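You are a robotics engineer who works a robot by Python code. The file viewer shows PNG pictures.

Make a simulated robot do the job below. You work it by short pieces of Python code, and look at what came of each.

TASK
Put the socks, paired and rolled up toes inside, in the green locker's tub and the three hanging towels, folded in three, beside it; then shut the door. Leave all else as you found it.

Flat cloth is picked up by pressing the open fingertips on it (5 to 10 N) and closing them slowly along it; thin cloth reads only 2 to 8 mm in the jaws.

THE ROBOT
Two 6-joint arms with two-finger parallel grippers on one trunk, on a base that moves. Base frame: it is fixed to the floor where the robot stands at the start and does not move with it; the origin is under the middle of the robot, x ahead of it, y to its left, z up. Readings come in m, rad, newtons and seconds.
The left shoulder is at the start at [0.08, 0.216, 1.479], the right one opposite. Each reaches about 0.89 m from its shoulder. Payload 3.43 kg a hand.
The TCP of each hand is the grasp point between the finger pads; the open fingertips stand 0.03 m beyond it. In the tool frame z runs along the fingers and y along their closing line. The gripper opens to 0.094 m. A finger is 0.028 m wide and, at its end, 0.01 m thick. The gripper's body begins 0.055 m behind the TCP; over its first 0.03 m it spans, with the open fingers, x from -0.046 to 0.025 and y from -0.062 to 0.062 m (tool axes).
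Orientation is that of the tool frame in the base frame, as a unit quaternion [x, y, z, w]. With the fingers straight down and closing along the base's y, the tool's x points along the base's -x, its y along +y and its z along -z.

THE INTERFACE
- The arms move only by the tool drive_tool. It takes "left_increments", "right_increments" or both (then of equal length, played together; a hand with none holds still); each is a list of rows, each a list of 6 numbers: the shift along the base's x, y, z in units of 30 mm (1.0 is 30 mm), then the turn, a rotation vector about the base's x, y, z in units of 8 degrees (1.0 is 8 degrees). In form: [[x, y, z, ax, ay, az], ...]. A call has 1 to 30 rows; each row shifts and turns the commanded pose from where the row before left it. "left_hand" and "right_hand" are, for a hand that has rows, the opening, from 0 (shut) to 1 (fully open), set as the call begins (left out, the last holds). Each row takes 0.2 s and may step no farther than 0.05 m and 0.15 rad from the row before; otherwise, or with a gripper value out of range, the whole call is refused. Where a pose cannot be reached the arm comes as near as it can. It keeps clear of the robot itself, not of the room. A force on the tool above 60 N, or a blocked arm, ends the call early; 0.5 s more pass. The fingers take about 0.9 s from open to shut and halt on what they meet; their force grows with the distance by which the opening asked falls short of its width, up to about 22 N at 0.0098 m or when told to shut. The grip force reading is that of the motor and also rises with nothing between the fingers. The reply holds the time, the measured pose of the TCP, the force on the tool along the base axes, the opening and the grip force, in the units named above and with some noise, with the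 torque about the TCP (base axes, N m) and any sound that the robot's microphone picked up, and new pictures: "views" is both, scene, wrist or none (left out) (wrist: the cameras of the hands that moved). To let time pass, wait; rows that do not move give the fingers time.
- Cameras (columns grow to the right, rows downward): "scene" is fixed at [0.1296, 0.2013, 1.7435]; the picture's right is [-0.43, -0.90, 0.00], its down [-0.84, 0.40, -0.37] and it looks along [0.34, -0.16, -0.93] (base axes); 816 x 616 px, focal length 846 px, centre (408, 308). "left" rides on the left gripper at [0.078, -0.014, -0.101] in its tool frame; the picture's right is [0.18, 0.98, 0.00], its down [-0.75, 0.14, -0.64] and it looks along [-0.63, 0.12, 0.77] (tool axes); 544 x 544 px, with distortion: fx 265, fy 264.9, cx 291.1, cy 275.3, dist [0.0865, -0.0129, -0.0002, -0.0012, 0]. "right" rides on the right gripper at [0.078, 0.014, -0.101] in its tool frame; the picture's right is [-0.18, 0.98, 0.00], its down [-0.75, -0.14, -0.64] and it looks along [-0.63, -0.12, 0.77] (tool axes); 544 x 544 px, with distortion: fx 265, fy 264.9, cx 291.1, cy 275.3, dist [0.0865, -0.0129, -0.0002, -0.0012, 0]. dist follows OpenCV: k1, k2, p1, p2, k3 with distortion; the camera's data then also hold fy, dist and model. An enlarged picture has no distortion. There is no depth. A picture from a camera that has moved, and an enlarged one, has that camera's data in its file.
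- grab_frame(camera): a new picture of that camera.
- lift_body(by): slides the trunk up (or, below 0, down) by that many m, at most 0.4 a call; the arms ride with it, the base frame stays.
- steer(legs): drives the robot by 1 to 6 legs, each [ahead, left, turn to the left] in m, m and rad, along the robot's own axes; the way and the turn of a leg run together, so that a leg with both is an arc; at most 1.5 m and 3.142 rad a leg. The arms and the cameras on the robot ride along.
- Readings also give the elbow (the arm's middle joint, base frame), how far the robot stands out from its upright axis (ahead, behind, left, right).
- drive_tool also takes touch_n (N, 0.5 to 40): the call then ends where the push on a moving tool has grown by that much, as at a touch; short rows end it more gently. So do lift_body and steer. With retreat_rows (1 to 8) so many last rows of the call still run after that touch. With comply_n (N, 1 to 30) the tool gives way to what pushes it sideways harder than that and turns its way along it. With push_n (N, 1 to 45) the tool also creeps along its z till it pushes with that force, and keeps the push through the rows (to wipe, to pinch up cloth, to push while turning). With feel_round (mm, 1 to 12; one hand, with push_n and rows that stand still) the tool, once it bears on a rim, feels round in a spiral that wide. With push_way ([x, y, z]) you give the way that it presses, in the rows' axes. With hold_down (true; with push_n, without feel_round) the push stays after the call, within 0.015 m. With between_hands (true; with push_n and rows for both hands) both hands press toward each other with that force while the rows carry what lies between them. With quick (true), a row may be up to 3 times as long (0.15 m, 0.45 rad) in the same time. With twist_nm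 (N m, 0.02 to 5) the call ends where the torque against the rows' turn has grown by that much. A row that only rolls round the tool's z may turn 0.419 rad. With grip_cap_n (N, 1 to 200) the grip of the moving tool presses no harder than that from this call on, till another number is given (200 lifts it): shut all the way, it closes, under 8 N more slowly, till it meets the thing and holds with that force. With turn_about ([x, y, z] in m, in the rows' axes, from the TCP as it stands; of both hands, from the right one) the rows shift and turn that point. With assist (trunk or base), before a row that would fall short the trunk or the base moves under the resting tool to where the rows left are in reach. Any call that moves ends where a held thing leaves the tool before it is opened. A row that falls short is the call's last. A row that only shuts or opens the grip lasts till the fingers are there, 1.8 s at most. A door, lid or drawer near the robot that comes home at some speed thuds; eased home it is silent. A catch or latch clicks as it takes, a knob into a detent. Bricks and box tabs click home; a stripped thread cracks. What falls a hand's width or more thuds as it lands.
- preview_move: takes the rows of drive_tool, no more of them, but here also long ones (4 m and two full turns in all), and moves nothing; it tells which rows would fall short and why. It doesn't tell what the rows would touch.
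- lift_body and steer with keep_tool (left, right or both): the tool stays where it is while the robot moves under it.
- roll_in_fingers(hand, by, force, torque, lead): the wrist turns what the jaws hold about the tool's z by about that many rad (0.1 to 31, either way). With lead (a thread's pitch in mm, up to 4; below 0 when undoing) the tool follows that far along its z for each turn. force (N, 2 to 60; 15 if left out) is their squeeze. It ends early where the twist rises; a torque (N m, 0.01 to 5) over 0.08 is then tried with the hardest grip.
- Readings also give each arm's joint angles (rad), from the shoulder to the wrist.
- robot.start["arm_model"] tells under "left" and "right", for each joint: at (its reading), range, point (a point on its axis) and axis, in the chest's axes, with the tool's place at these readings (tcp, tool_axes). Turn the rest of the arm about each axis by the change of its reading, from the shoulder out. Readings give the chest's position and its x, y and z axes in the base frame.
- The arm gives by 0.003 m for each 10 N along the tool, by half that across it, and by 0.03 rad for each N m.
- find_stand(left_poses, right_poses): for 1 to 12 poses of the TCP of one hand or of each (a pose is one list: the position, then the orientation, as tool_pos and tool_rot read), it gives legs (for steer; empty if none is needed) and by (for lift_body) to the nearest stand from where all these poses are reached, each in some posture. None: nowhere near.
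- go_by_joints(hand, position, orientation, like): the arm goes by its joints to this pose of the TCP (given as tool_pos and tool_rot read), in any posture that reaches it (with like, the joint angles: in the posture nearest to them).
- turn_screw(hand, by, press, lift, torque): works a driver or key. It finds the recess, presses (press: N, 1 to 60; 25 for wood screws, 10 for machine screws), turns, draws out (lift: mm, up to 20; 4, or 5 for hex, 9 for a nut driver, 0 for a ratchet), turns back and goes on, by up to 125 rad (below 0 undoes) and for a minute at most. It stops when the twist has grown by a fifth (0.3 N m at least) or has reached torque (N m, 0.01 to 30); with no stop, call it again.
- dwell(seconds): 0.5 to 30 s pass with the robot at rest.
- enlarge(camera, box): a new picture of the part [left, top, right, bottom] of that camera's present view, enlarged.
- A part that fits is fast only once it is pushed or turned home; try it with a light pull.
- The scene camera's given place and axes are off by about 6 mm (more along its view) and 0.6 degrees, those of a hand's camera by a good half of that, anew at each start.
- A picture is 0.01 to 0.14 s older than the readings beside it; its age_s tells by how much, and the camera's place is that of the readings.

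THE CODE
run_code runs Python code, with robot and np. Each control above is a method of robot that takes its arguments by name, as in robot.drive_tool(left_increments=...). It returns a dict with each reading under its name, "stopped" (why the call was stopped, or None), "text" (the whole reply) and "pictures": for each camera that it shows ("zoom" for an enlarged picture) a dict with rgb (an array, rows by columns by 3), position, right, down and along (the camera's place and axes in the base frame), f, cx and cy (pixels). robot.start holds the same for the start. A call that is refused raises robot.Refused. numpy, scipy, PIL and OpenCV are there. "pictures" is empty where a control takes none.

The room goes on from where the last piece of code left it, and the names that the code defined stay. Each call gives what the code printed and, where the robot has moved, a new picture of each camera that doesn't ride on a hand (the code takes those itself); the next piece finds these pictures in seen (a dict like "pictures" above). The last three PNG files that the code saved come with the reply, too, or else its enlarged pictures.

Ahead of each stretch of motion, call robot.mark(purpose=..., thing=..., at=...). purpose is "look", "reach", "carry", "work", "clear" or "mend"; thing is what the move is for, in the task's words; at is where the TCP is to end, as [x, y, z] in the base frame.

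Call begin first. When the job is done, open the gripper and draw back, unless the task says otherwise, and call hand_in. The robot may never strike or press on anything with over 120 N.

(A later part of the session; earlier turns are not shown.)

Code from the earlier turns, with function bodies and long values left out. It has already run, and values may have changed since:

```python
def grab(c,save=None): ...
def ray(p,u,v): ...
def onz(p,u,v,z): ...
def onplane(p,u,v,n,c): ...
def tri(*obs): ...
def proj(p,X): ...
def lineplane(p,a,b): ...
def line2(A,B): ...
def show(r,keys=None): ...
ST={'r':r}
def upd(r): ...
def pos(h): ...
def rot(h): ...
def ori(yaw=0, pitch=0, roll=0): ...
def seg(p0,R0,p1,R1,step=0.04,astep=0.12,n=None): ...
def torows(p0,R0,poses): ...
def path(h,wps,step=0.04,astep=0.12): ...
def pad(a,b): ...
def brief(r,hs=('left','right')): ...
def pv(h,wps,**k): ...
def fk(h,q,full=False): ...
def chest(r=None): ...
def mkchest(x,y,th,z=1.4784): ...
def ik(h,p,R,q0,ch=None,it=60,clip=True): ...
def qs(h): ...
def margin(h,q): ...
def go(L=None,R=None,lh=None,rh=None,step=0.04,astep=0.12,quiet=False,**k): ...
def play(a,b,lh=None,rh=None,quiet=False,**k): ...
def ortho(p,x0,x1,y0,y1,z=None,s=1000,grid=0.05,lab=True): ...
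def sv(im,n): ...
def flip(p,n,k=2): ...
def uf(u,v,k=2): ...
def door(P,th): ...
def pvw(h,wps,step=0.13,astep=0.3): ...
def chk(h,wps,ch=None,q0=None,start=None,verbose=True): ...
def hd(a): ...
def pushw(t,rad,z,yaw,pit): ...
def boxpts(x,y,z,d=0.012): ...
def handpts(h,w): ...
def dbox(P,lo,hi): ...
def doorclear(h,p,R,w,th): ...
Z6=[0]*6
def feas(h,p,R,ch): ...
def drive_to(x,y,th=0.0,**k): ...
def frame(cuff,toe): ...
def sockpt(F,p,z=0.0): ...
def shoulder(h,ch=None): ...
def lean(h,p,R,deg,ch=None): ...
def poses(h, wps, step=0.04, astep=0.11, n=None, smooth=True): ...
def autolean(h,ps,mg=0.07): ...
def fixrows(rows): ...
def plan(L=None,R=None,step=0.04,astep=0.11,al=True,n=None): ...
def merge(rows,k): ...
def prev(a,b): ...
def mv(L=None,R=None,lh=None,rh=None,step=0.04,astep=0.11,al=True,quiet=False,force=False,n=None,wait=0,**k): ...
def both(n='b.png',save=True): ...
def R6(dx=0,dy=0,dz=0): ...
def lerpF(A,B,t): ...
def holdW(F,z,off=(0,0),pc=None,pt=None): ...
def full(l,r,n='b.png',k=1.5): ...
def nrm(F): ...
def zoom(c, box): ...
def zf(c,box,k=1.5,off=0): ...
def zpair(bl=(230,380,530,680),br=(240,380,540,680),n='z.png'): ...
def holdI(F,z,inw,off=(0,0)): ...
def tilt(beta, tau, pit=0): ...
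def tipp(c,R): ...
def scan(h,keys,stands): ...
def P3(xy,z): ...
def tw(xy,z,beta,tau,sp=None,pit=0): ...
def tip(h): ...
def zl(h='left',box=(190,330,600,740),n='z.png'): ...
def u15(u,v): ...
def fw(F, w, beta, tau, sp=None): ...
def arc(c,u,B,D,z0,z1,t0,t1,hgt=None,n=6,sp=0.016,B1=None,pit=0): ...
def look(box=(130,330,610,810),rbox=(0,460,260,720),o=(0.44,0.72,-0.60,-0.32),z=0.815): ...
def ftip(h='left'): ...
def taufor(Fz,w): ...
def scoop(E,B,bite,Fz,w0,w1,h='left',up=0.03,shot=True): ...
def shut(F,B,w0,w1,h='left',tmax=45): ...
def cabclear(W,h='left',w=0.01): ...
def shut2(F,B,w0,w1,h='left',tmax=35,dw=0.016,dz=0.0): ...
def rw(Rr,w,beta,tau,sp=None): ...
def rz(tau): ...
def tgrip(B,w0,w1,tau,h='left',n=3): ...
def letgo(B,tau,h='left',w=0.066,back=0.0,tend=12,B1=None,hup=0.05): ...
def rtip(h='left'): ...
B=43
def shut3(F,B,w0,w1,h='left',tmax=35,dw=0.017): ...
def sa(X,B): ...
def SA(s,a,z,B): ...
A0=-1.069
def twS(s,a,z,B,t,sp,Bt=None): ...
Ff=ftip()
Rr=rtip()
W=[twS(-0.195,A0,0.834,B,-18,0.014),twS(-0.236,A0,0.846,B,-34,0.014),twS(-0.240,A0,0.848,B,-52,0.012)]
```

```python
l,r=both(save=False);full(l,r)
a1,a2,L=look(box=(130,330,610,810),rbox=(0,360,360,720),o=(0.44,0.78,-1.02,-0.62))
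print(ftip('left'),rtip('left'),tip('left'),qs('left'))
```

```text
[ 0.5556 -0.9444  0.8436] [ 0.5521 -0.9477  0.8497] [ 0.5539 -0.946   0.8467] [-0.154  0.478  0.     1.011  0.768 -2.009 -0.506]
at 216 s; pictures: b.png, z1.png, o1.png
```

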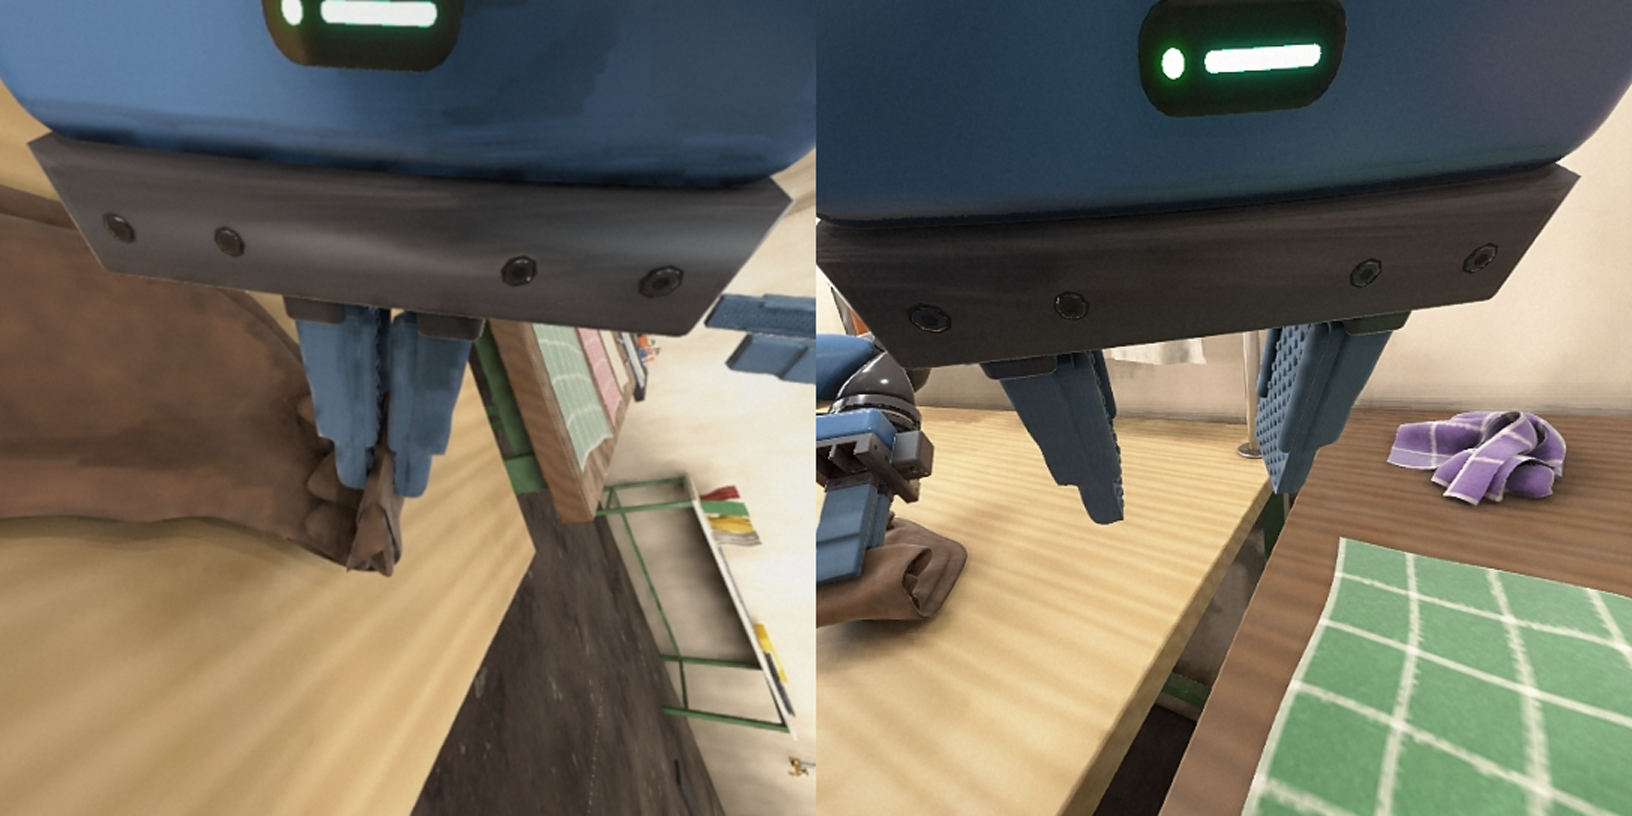

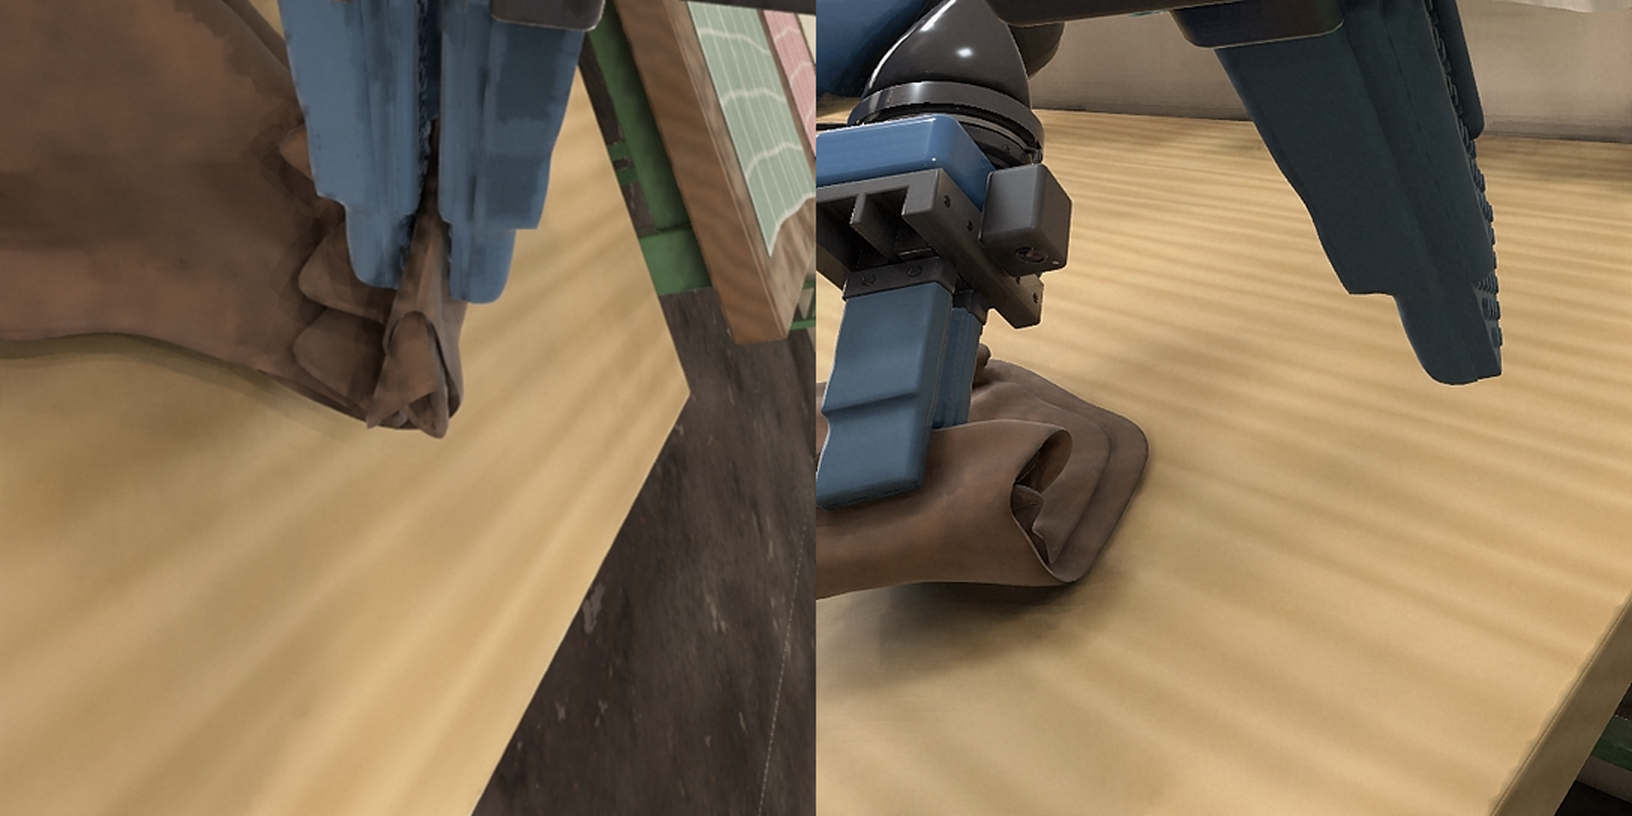

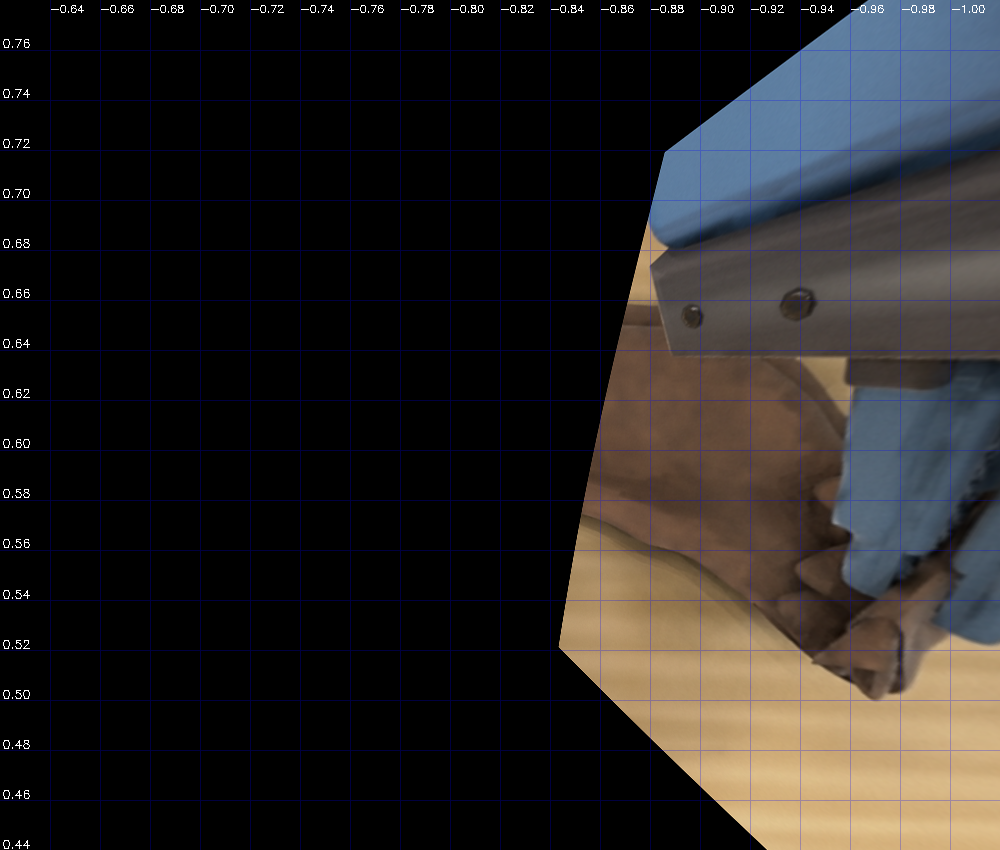

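```python
W=[twS(-0.232,A0,0.834,B,-52,0.01),twS(-0.218,A0,0.823,B,-52,0.008),twS(-0.200,A0,0.819,B,-52,0.008)]
robot.mark(purpose='work',thing='brown socks',at=[float(x) for x in W[-1][0]])
mv(L=W,al=False)
a1,a2,L=look(box=(130,330,610,810),rbox=(0,440,280,720),o=(0.44,0.78,-1.02,-0.62))
print(sa(ftip('left'),B),sa(rtip('left'),B))
```

```text
t 218.1 stopped: None base [0.0947, -0.9496, -0.011] trunk [-0.69, 0.15]
  left [0.5994, -0.9021, 0.8379] [0.358, 0.823, -0.403, -0.178] F [-6.4, -3.0, -0.5] w 0.0079 g 18.5 q [-0.096, 0.639, 0.0, 0.642, 0.681, -1.901, -0.702] elb [0.426, -0.761, 1.09]
   ["left joints allow a turn about the tool's z of: [2.269, -3.665]"]
[-0.1982 -1.0684  0.8164] [-0.203  -1.0684  0.8227]
at 218 s; pictures: scene, z1.png, o1.png
```

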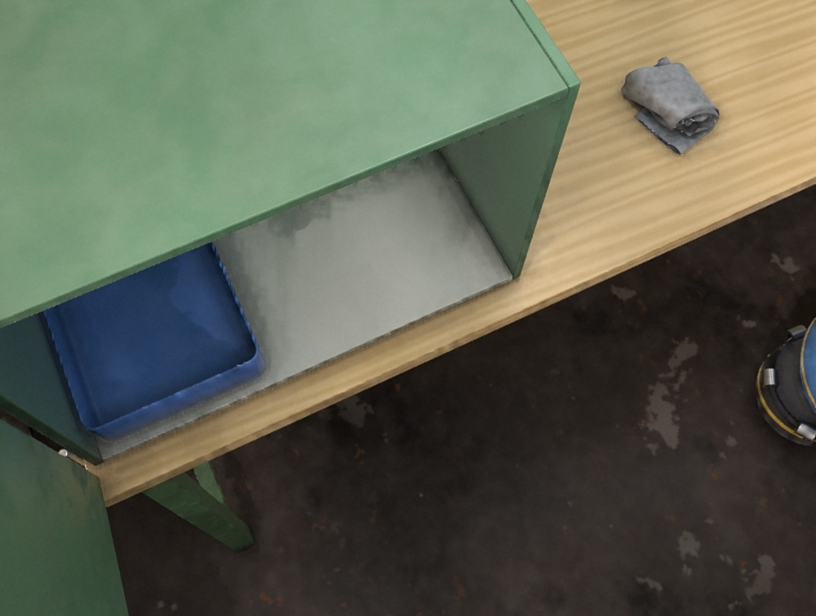

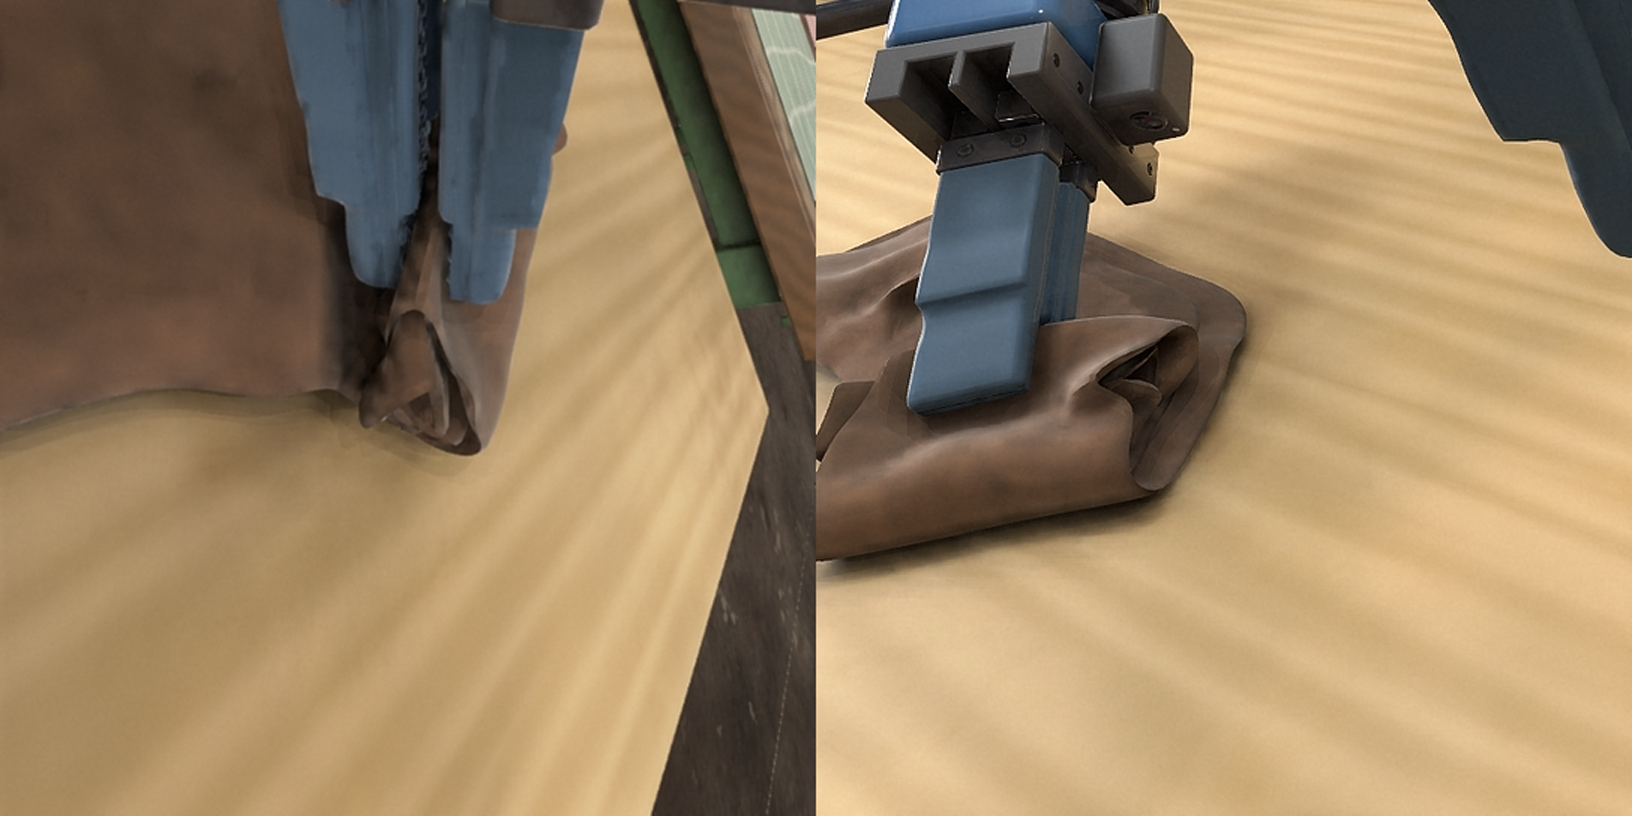

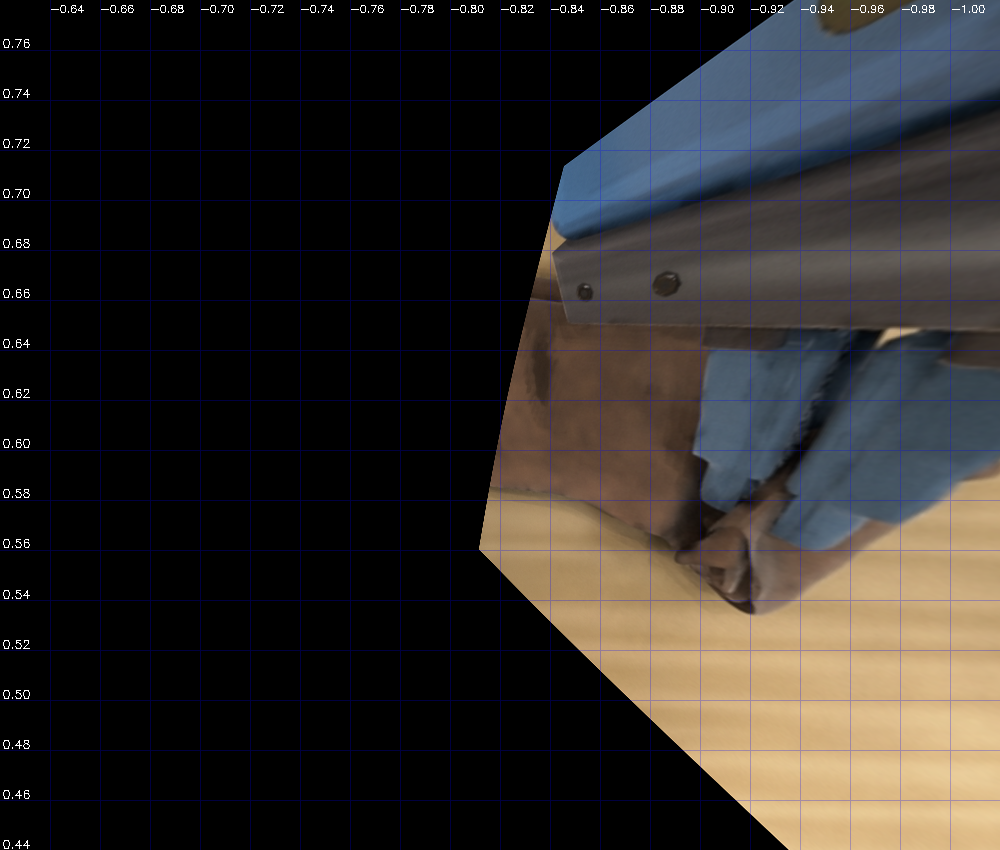

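```python
W=[twS(-0.190,A0+0.001,0.8185,B,-52,0.008,Bt=48),twS(-0.180,A0+0.003,0.818,B,-52,0.008,Bt=54)]
chk('left',W)
mv(L=W,al=False)
B=54;u=hd(B)[:2]
Ff=ftip('left');print(Ff)
a1,a2,L=look(box=(130,330,610,810),rbox=(0,440,280,720),o=(0.44,0.78,-1.02,-0.62))
```

```text
l [ 0.605 -0.893  0.837] err 0.0000 marg 0.12 j5 dq 0.07 ec 0.374 q [-0.06  0.6   0.71  0.71 -1.89 -0.64] elb [ 0.42 -0.75  1.08] wr [ 0.71 -0.77  0.96]
l [ 0.609 -0.883  0.836] err 0.0000 marg 0.14 j5 dq 0.09 ec 0.368 q [-0.02  0.55  0.79  0.75 -1.87 -0.57] elb [ 0.4  -0.74  1.07] wr [ 0.7  -0.75  0.96]
t 219.2 stopped: None base [0.0946, -0.9495, -0.011] trunk [-0.69, 0.15]
  left [0.6091, -0.8836, 0.8371] [0.279, 0.856, -0.413, -0.134] F [-7.0, -0.9, 2.2] w 0.0079 g 18.5 q [-0.026, 0.548, 0.0, 0.808, 0.747, -1.871, -0.562] elb [0.401, -0.743, 1.069]
   ["left joints allow a turn about the tool's z of: [2.443, -3.491]"]
[ 0.5967 -0.9006  0.8153]
at 219 s; pictures: scene, z1.png, o1.png
```

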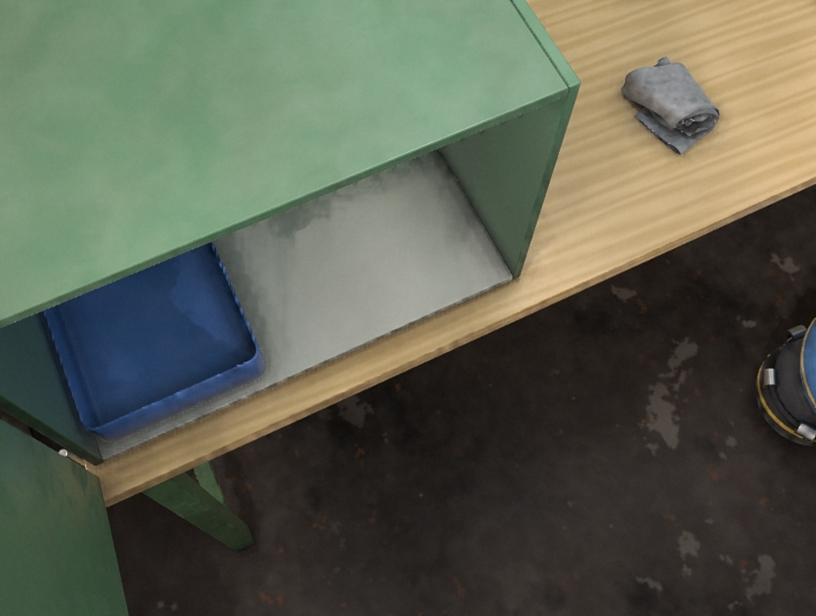

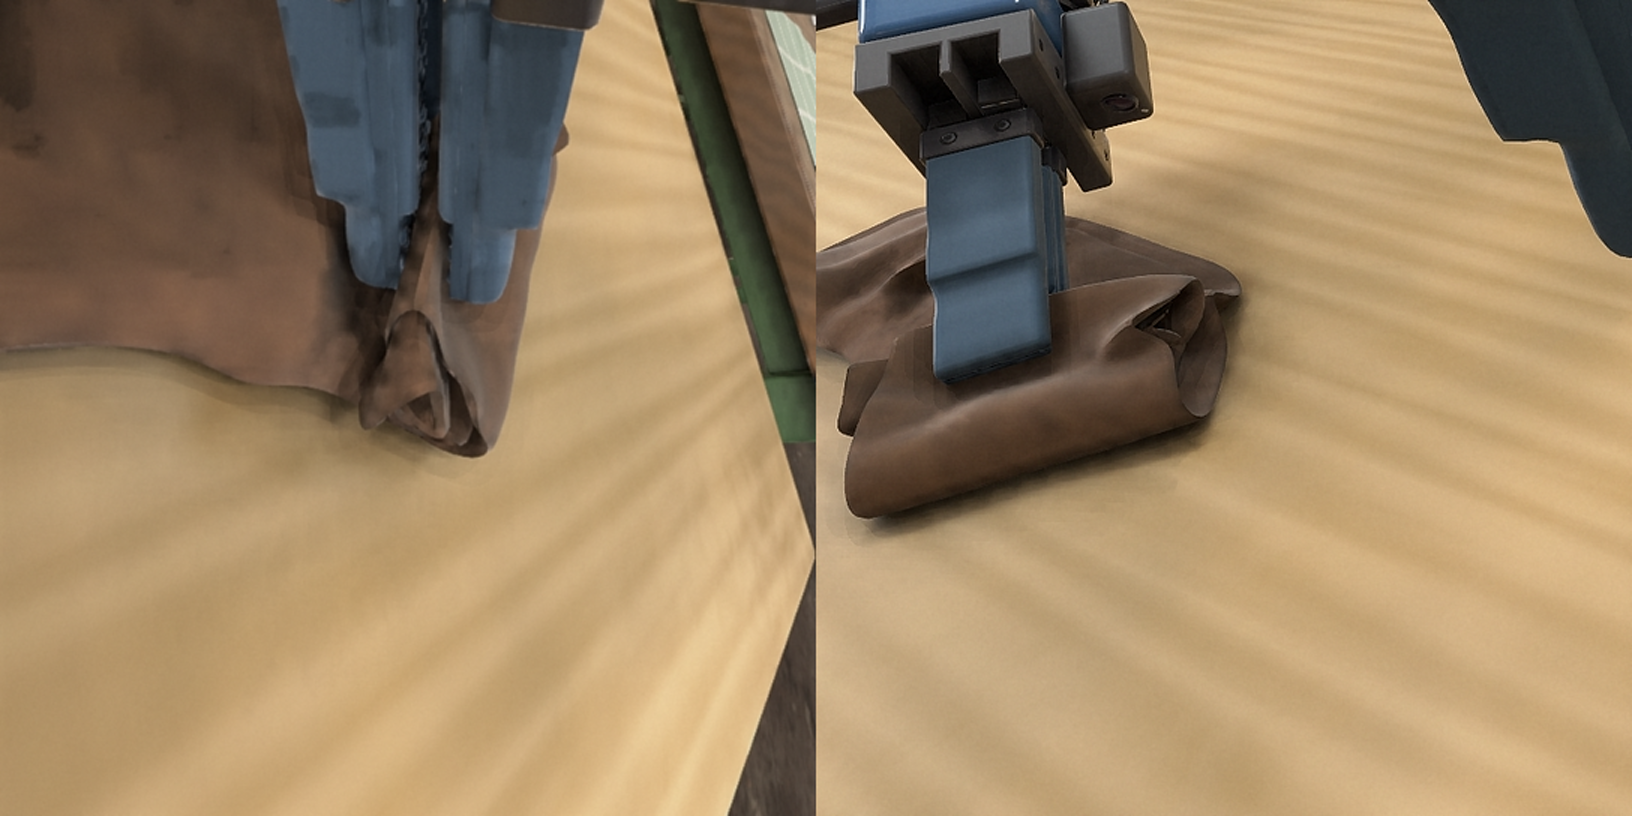

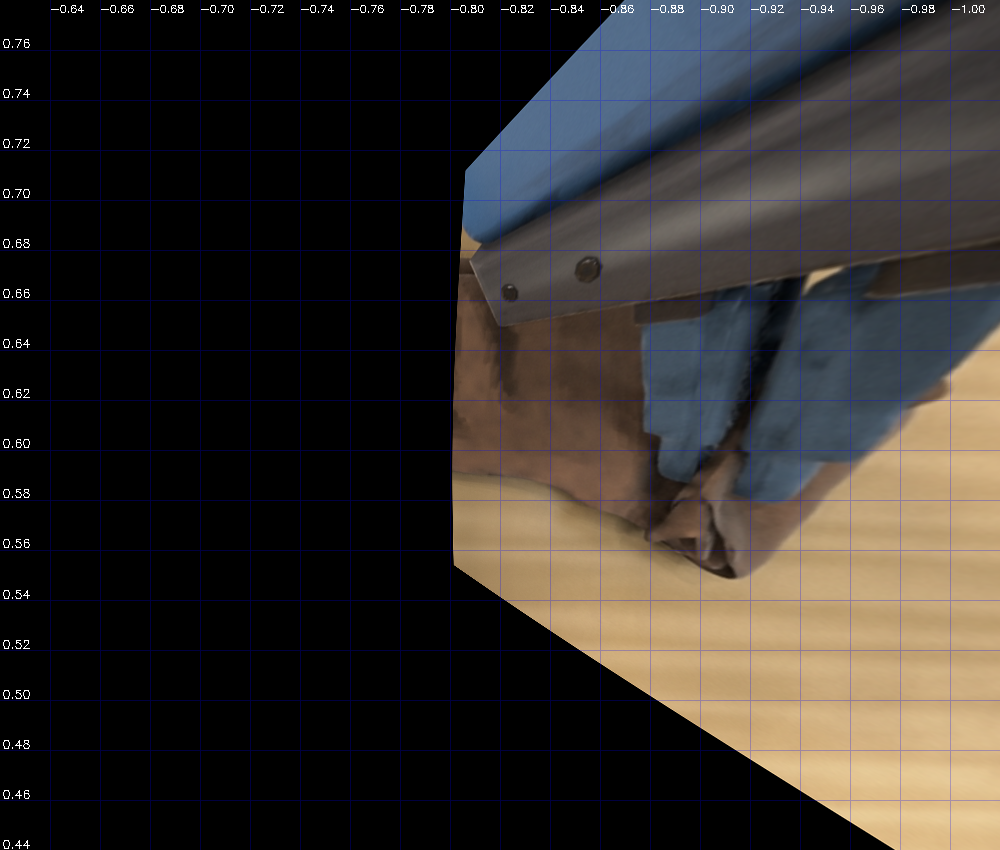

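```python
print(B,pos('left'),ftip('left'),rtip('left'),ST['r']['left_gripper_width'])
a1,a2,L=look(box=(130,330,610,810),rbox=(0,440,280,720),o=None)
import time
```

```text
54 [ 0.6091 -0.8836  0.8371] [ 0.5967 -0.9006  0.8153] [ 0.5938 -0.9046  0.8215] 0.0079
at 219 s; pictures: z1.png
```

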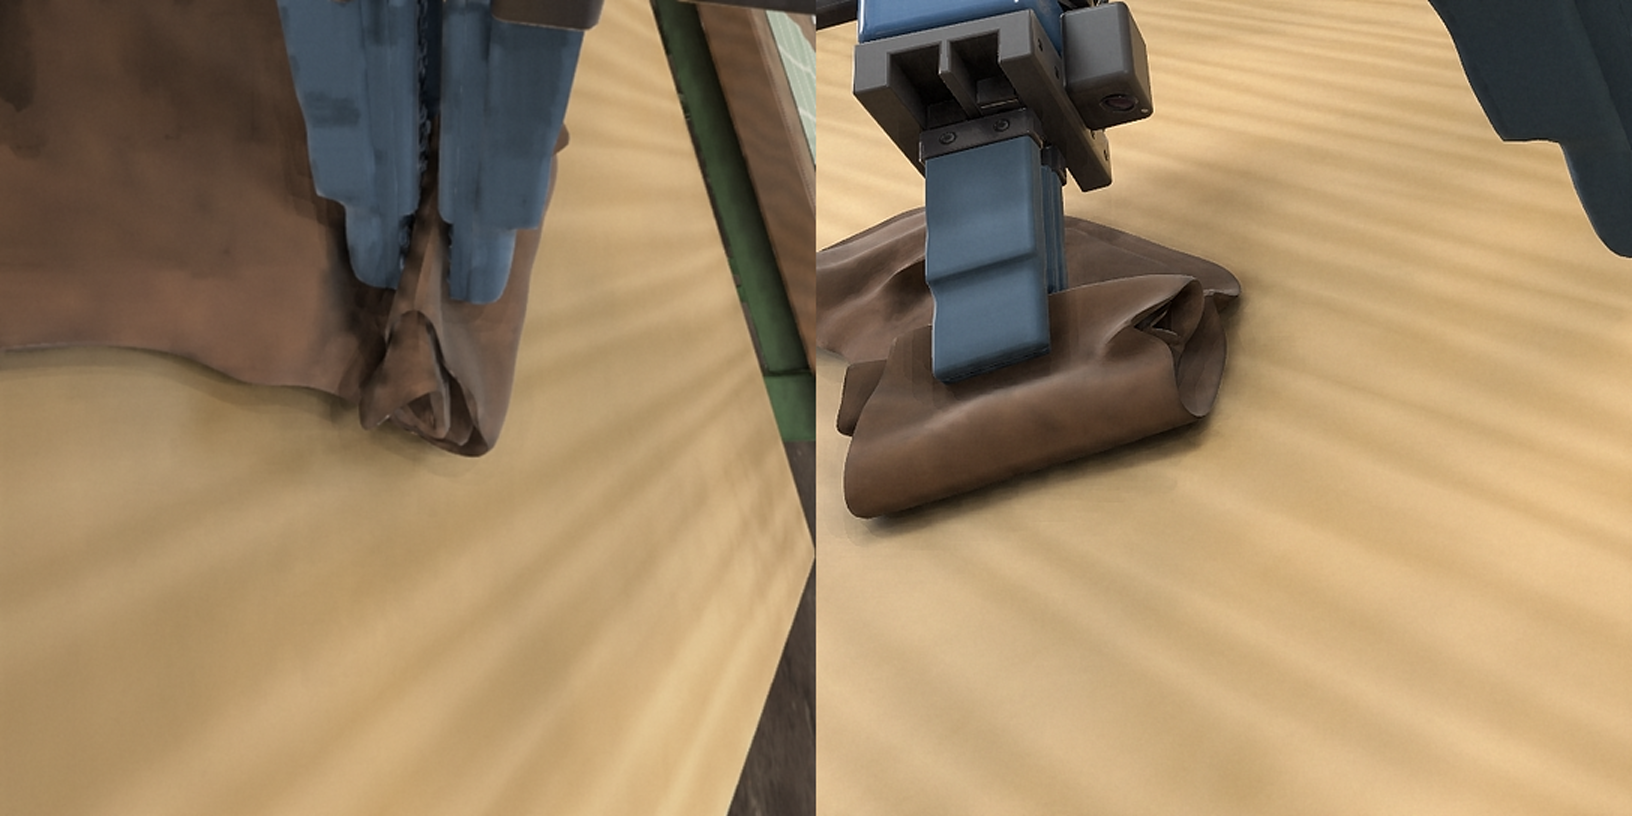

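```python
Ff=ftip('left')
mv(L=[fw(Ff,0.052,B,-48)],lh=0.052/0.094,al=False,n=2)
a1,a2,L=look(box=(130,330,690,810),rbox=(0,440,280,720),o=None)
print(ftip('left'),rtip('left'))
```

```text
t 220.4 stopped: None base [0.0947, -0.9495, -0.011] trunk [-0.69, 0.15]
  left [0.6, -0.8964, 0.8543] [0.284, 0.867, -0.389, -0.126] F [-3.2, -2.4, 0.2] w 0.0519 g 0.0 q [-0.065, 0.466, 0.0, 1.03, 0.74, -1.923, -0.45] elb [0.377, -0.75, 1.052]
   ["left joints allow a turn about the tool's z of: [2.443, -3.316]"]
[ 0.5971 -0.9006  0.815 ] [ 0.5766 -0.9284  0.8537]
at 220 s; pictures: scene, z1.png
```

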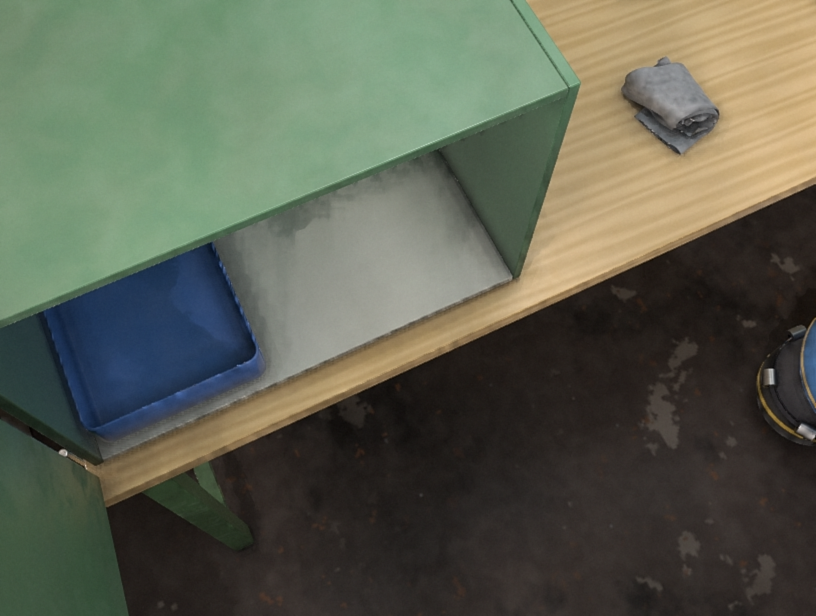

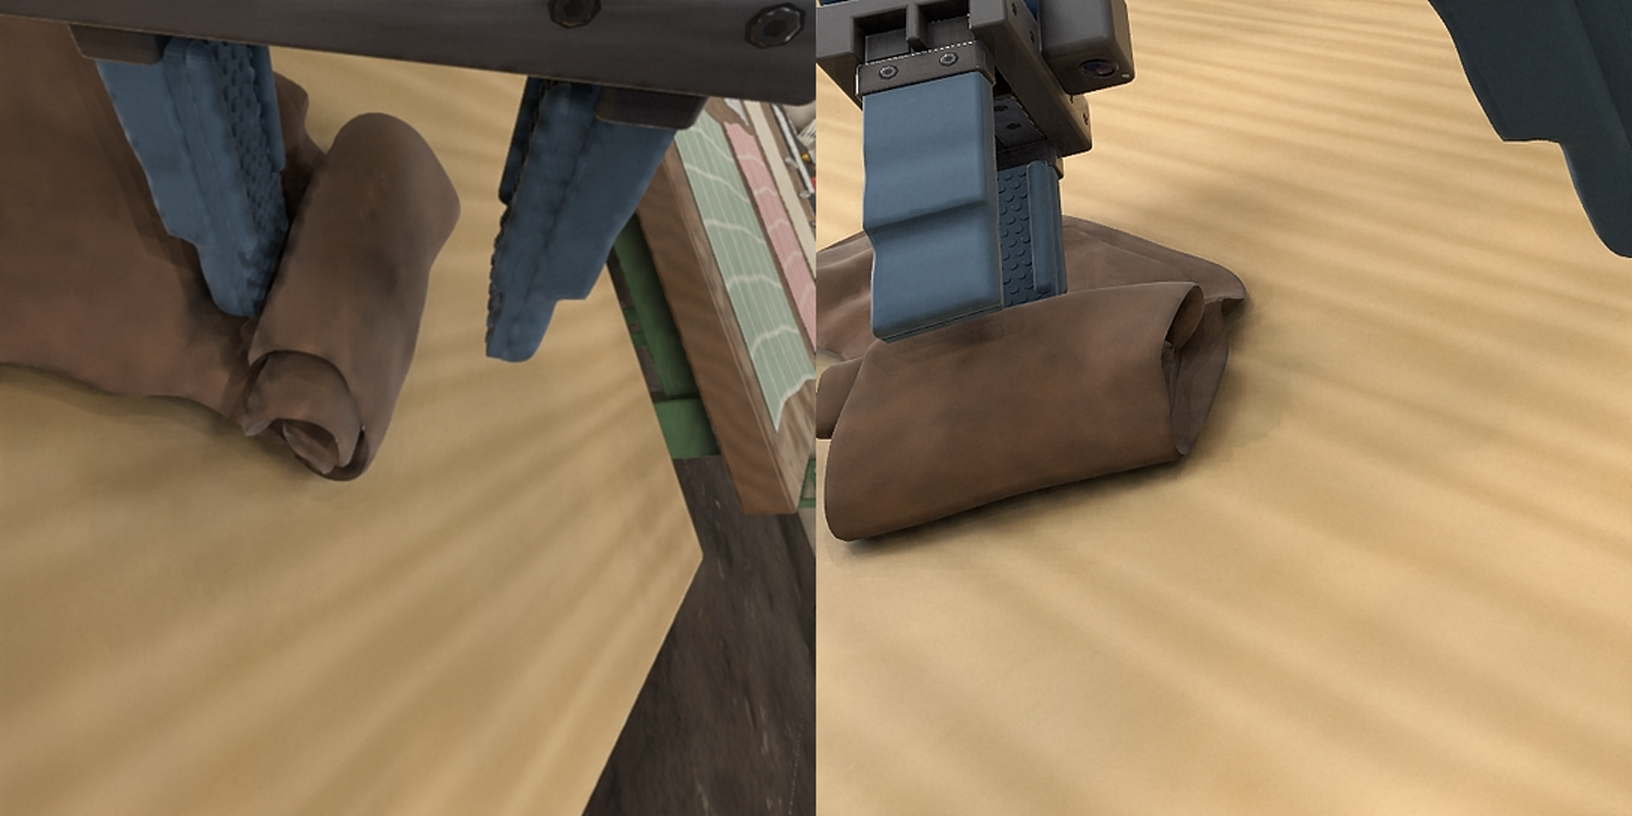

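```python
def T(l,r): 
    X,e=tri((a1,*uf(*l,1.5)),(a2,*uf(r[0]-816,r[1],1.5)));return X,e
print(a1['rgb'].shape,a2['rgb'].shape)
for n,l,r in [('outer top',(378,114),(1195,284)),('outer mid',(458,205),(1163,350)),('inner rear',(352,475),(830,525)),('inner top',(295,352),(878,342)),('heel',(300,90),(1245,295))]:
    X,e=T(l,r);print(n,X,e,sa(X,B))
print('ftip',sa(ftip('left'),B))
for n,r in [('rear bottom outer',(1183,456)),('rear bottom inner',(845,541)),('rear bottom mid',(1000,500))]:
    X=onz(a2,*uf(r[0]-816,r[1],1.5),0.804);print(n,X,sa(X,B))
for l in [(335,480),(232,420),(120,392),(0,365)]:
    X=onz(a1,*uf(*l,1.5),0.803);print(l,X,sa(X,B))
zl('left',box=(250,520,440,710))
```

```text
(544, 544, 3) (544, 544, 3)
outer top [ 0.6365 -0.9395  0.8332] [0.0026, 0.0026] [-0.3859 -1.0671  0.8332]
outer mid [ 0.6075 -0.9689  0.8345] [0.0026, 0.0026] [-0.4267 -1.061   0.8345]
inner rear [ 0.5407 -0.9176  0.8124] [0.0022, 0.0022] [-0.4245 -0.9768  0.8124]
inner top [ 0.5744 -0.882   0.8396] [0.0019, 0.0019] [-0.3759 -0.9832  0.8396]
heel [ 0.6542 -0.9309  0.814 ] [0.0006, 0.0006] [-0.3686 -1.0765  0.814 ]
ftip [-0.3777 -1.0124  0.815 ]
rear bottom outer [ 0.598  -0.9773  0.804 ] [-0.4391 -1.0583  0.804 ]
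rear bottom inner [ 0.541 -0.914  0.804] [-0.4214 -0.9749  0.804 ]
rear bottom mid [ 0.5668 -0.9411  0.804 ] [-0.4282 -1.0117  0.804 ]
(335, 480) [ 0.5412 -0.9208  0.803 ] [-0.4269 -0.9791  0.803 ]
(232, 420) [ 0.5646 -0.8916  0.803 ] [-0.3895 -0.9808  0.803 ]
(120, 392) [ 0.5772 -0.865   0.803 ] [-0.3605 -0.9754  0.803 ]
(0, 365) [ 0.5872 -0.8427  0.803 ] [-0.3366 -0.9704  0.803 ]
at 220 s; pictures: z.png
```

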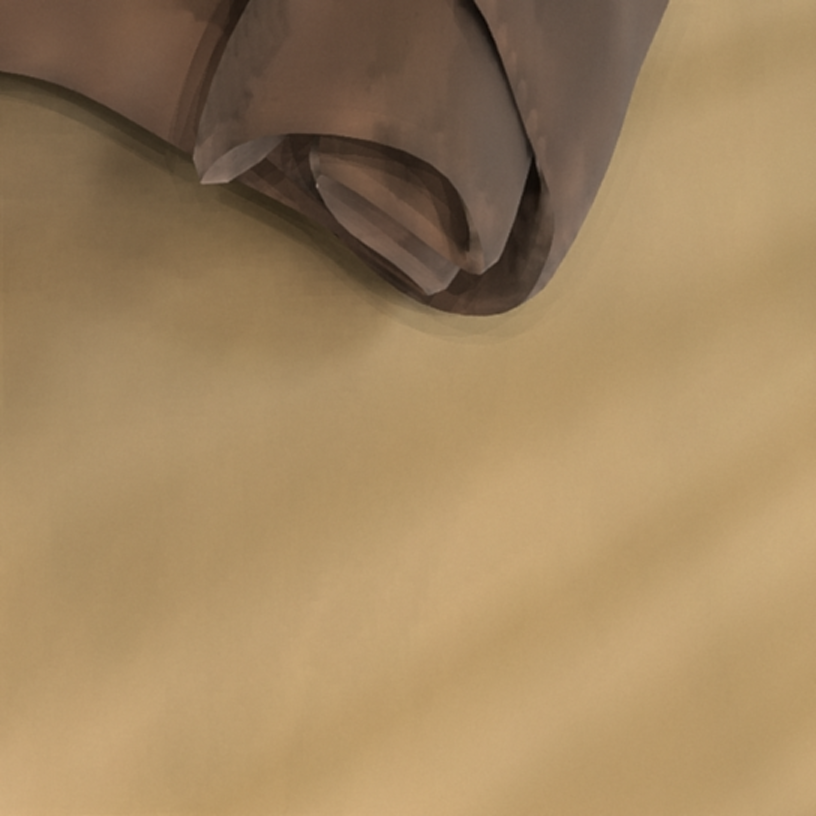

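```python
Ff=ftip('left');w=0.052
E=np.array([0.570,-0.945]);B2=45;F=P3(E+0.028*hd(B2)[:2],0.816)
W=[fw(Ff+P3(0.010*u,0.004),w,B,-42,0.008),fw(Ff+P3(0.016*u,0.022),w,52,-28,0.012),fw(Ff+P3(0.006*u,0.038),w,49,-8,0.015),fw(P3(F[:2]-0.003*hd(B2)[:2],0.850),w,B2,12,0.015)]
robot.mark(purpose='reach',thing='brown socks',at=[float(x) for x in fw(F,w,B2,15)[0]])
mv(L=W,al=False)
B=B2;u=hd(B)[:2]
a1,a2,L=look(box=(130,330,690,810),rbox=(0,440,280,720),o=(0.48,0.78,-1.02,-0.62),z=0.812)
print(sa(ftip('left'),B),sa(rtip('left'),B))
```

```text
t 222.9 stopped: None base [0.0946, -0.9496, -0.011] trunk [-0.69, 0.15]
  left [0.5652, -0.95, 0.8744] [0.38, 0.919, 0.096, 0.04] F [0.0, -2.1, -2.5] w 0.0519 g 0.1 q [-0.595, 0.223, 0.0, 1.658, -0.211, -1.836, -0.241] elb [0.277, -0.802, 1.013]
   ["left joints allow a turn about the tool's z of: [2.618, -3.142]"]
[-0.2405 -1.0714  0.8504] [-0.2913 -1.0715  0.8397]
at 223 s; pictures: scene, z1.png, o1.png
```

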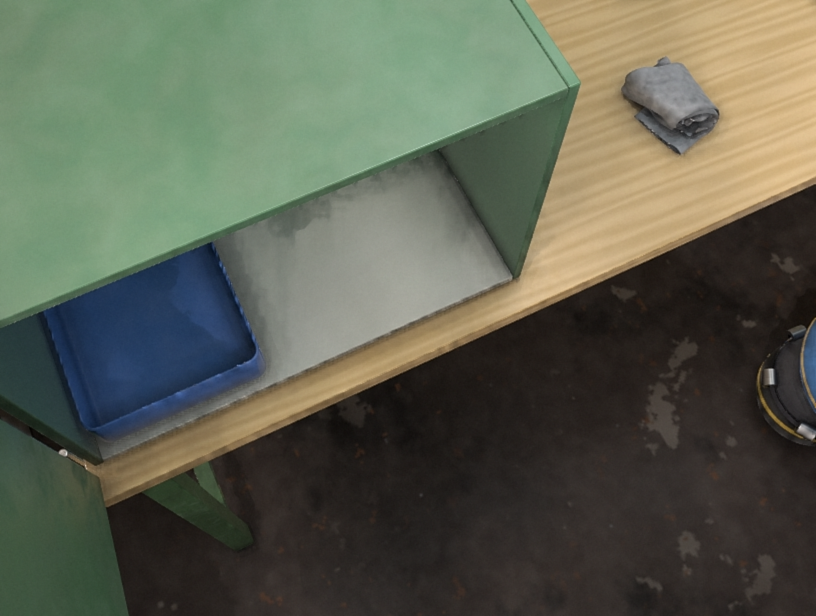

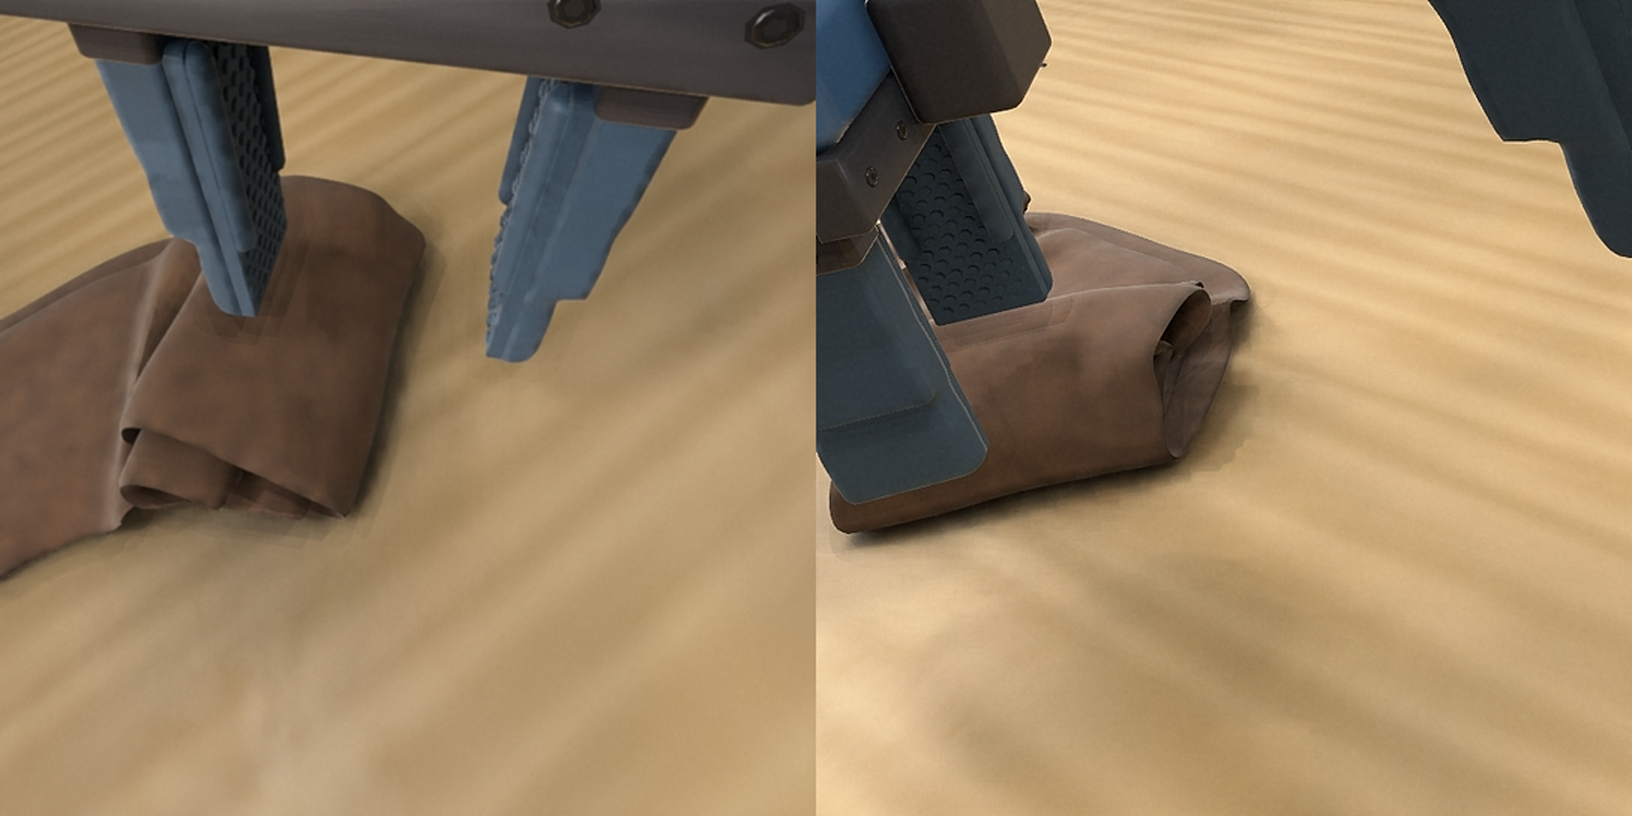

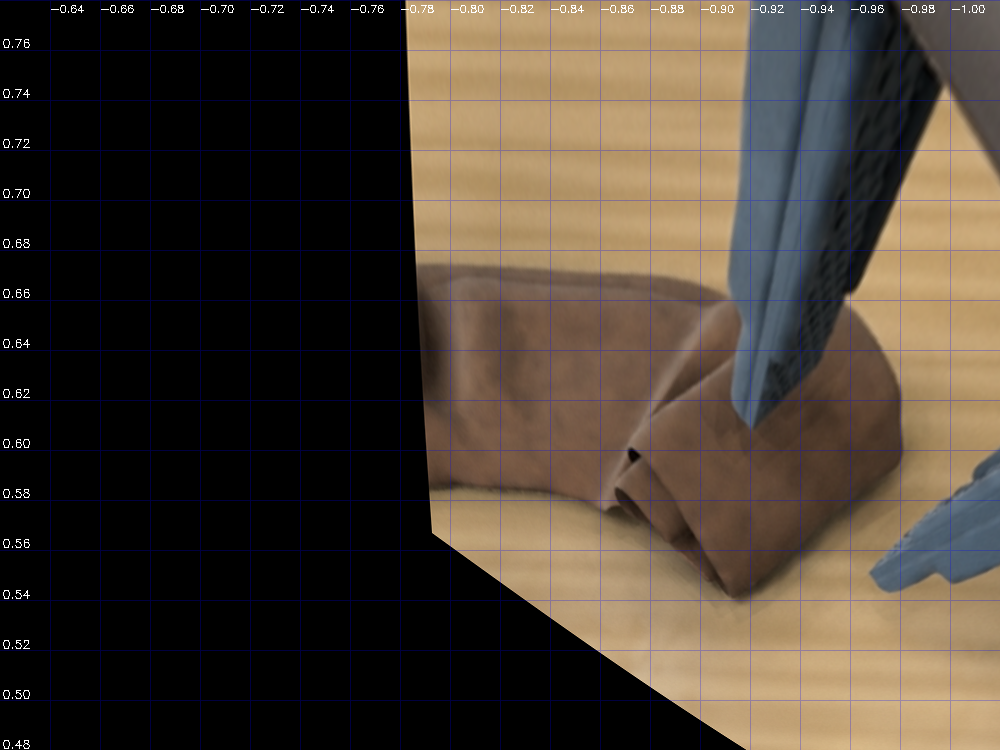

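```python
F=P3(np.array([0.571,-0.947])+0.029*u,0.8150);w0=0.052;t0=taufor(F[2],w0)
mv(L=[fw(F+[0,0,0.010],w0,B,t0,0.012),fw(F,w0,B,t0,0.005)],al=False)
robot.mark(purpose='work',thing='brown socks',at=[float(x) for x in fw(F,0.012,B,30)[0]])
shut2(F,B,w0,0.012,tmax=32)
a1,a2,L=look(box=(130,330,690,810),rbox=(0,440,280,720),o=None)
print(ftip('left'),rtip('left'),tip('left'))
```

```text
t 224.2 stopped: None base [0.0947, -0.9496, -0.011] trunk [-0.69, 0.15]
  left [0.5684, -0.9487, 0.8381] [0.379, 0.917, 0.115, 0.046] F [-0.3, -0.7, 1.0] w 0.0519 g 0.2 q [-0.607, 0.211, 0.0, 1.553, -0.248, -1.719, -0.211] elb [0.273, -0.801, 1.012]
   ["left joints allow a turn about the tool's z of: [2.793, -3.142]"]
  w 0.0390 asked 0.0387 F [-1.6, -3.1, 1.1] g 0.0
  w 0.0249 asked 0.0253 F [-0.3, -3.4, 1.0] g 0.0
  w 0.0045 asked 0.0120 F [-0.1, -3.3, -1.3] g 21.7
[ 0.5899 -0.9286  0.8124] [ 0.5872 -0.9313  0.81  ] [ 0.5886 -0.9299  0.8112]
at 227 s; pictures: scene, z1.png
```

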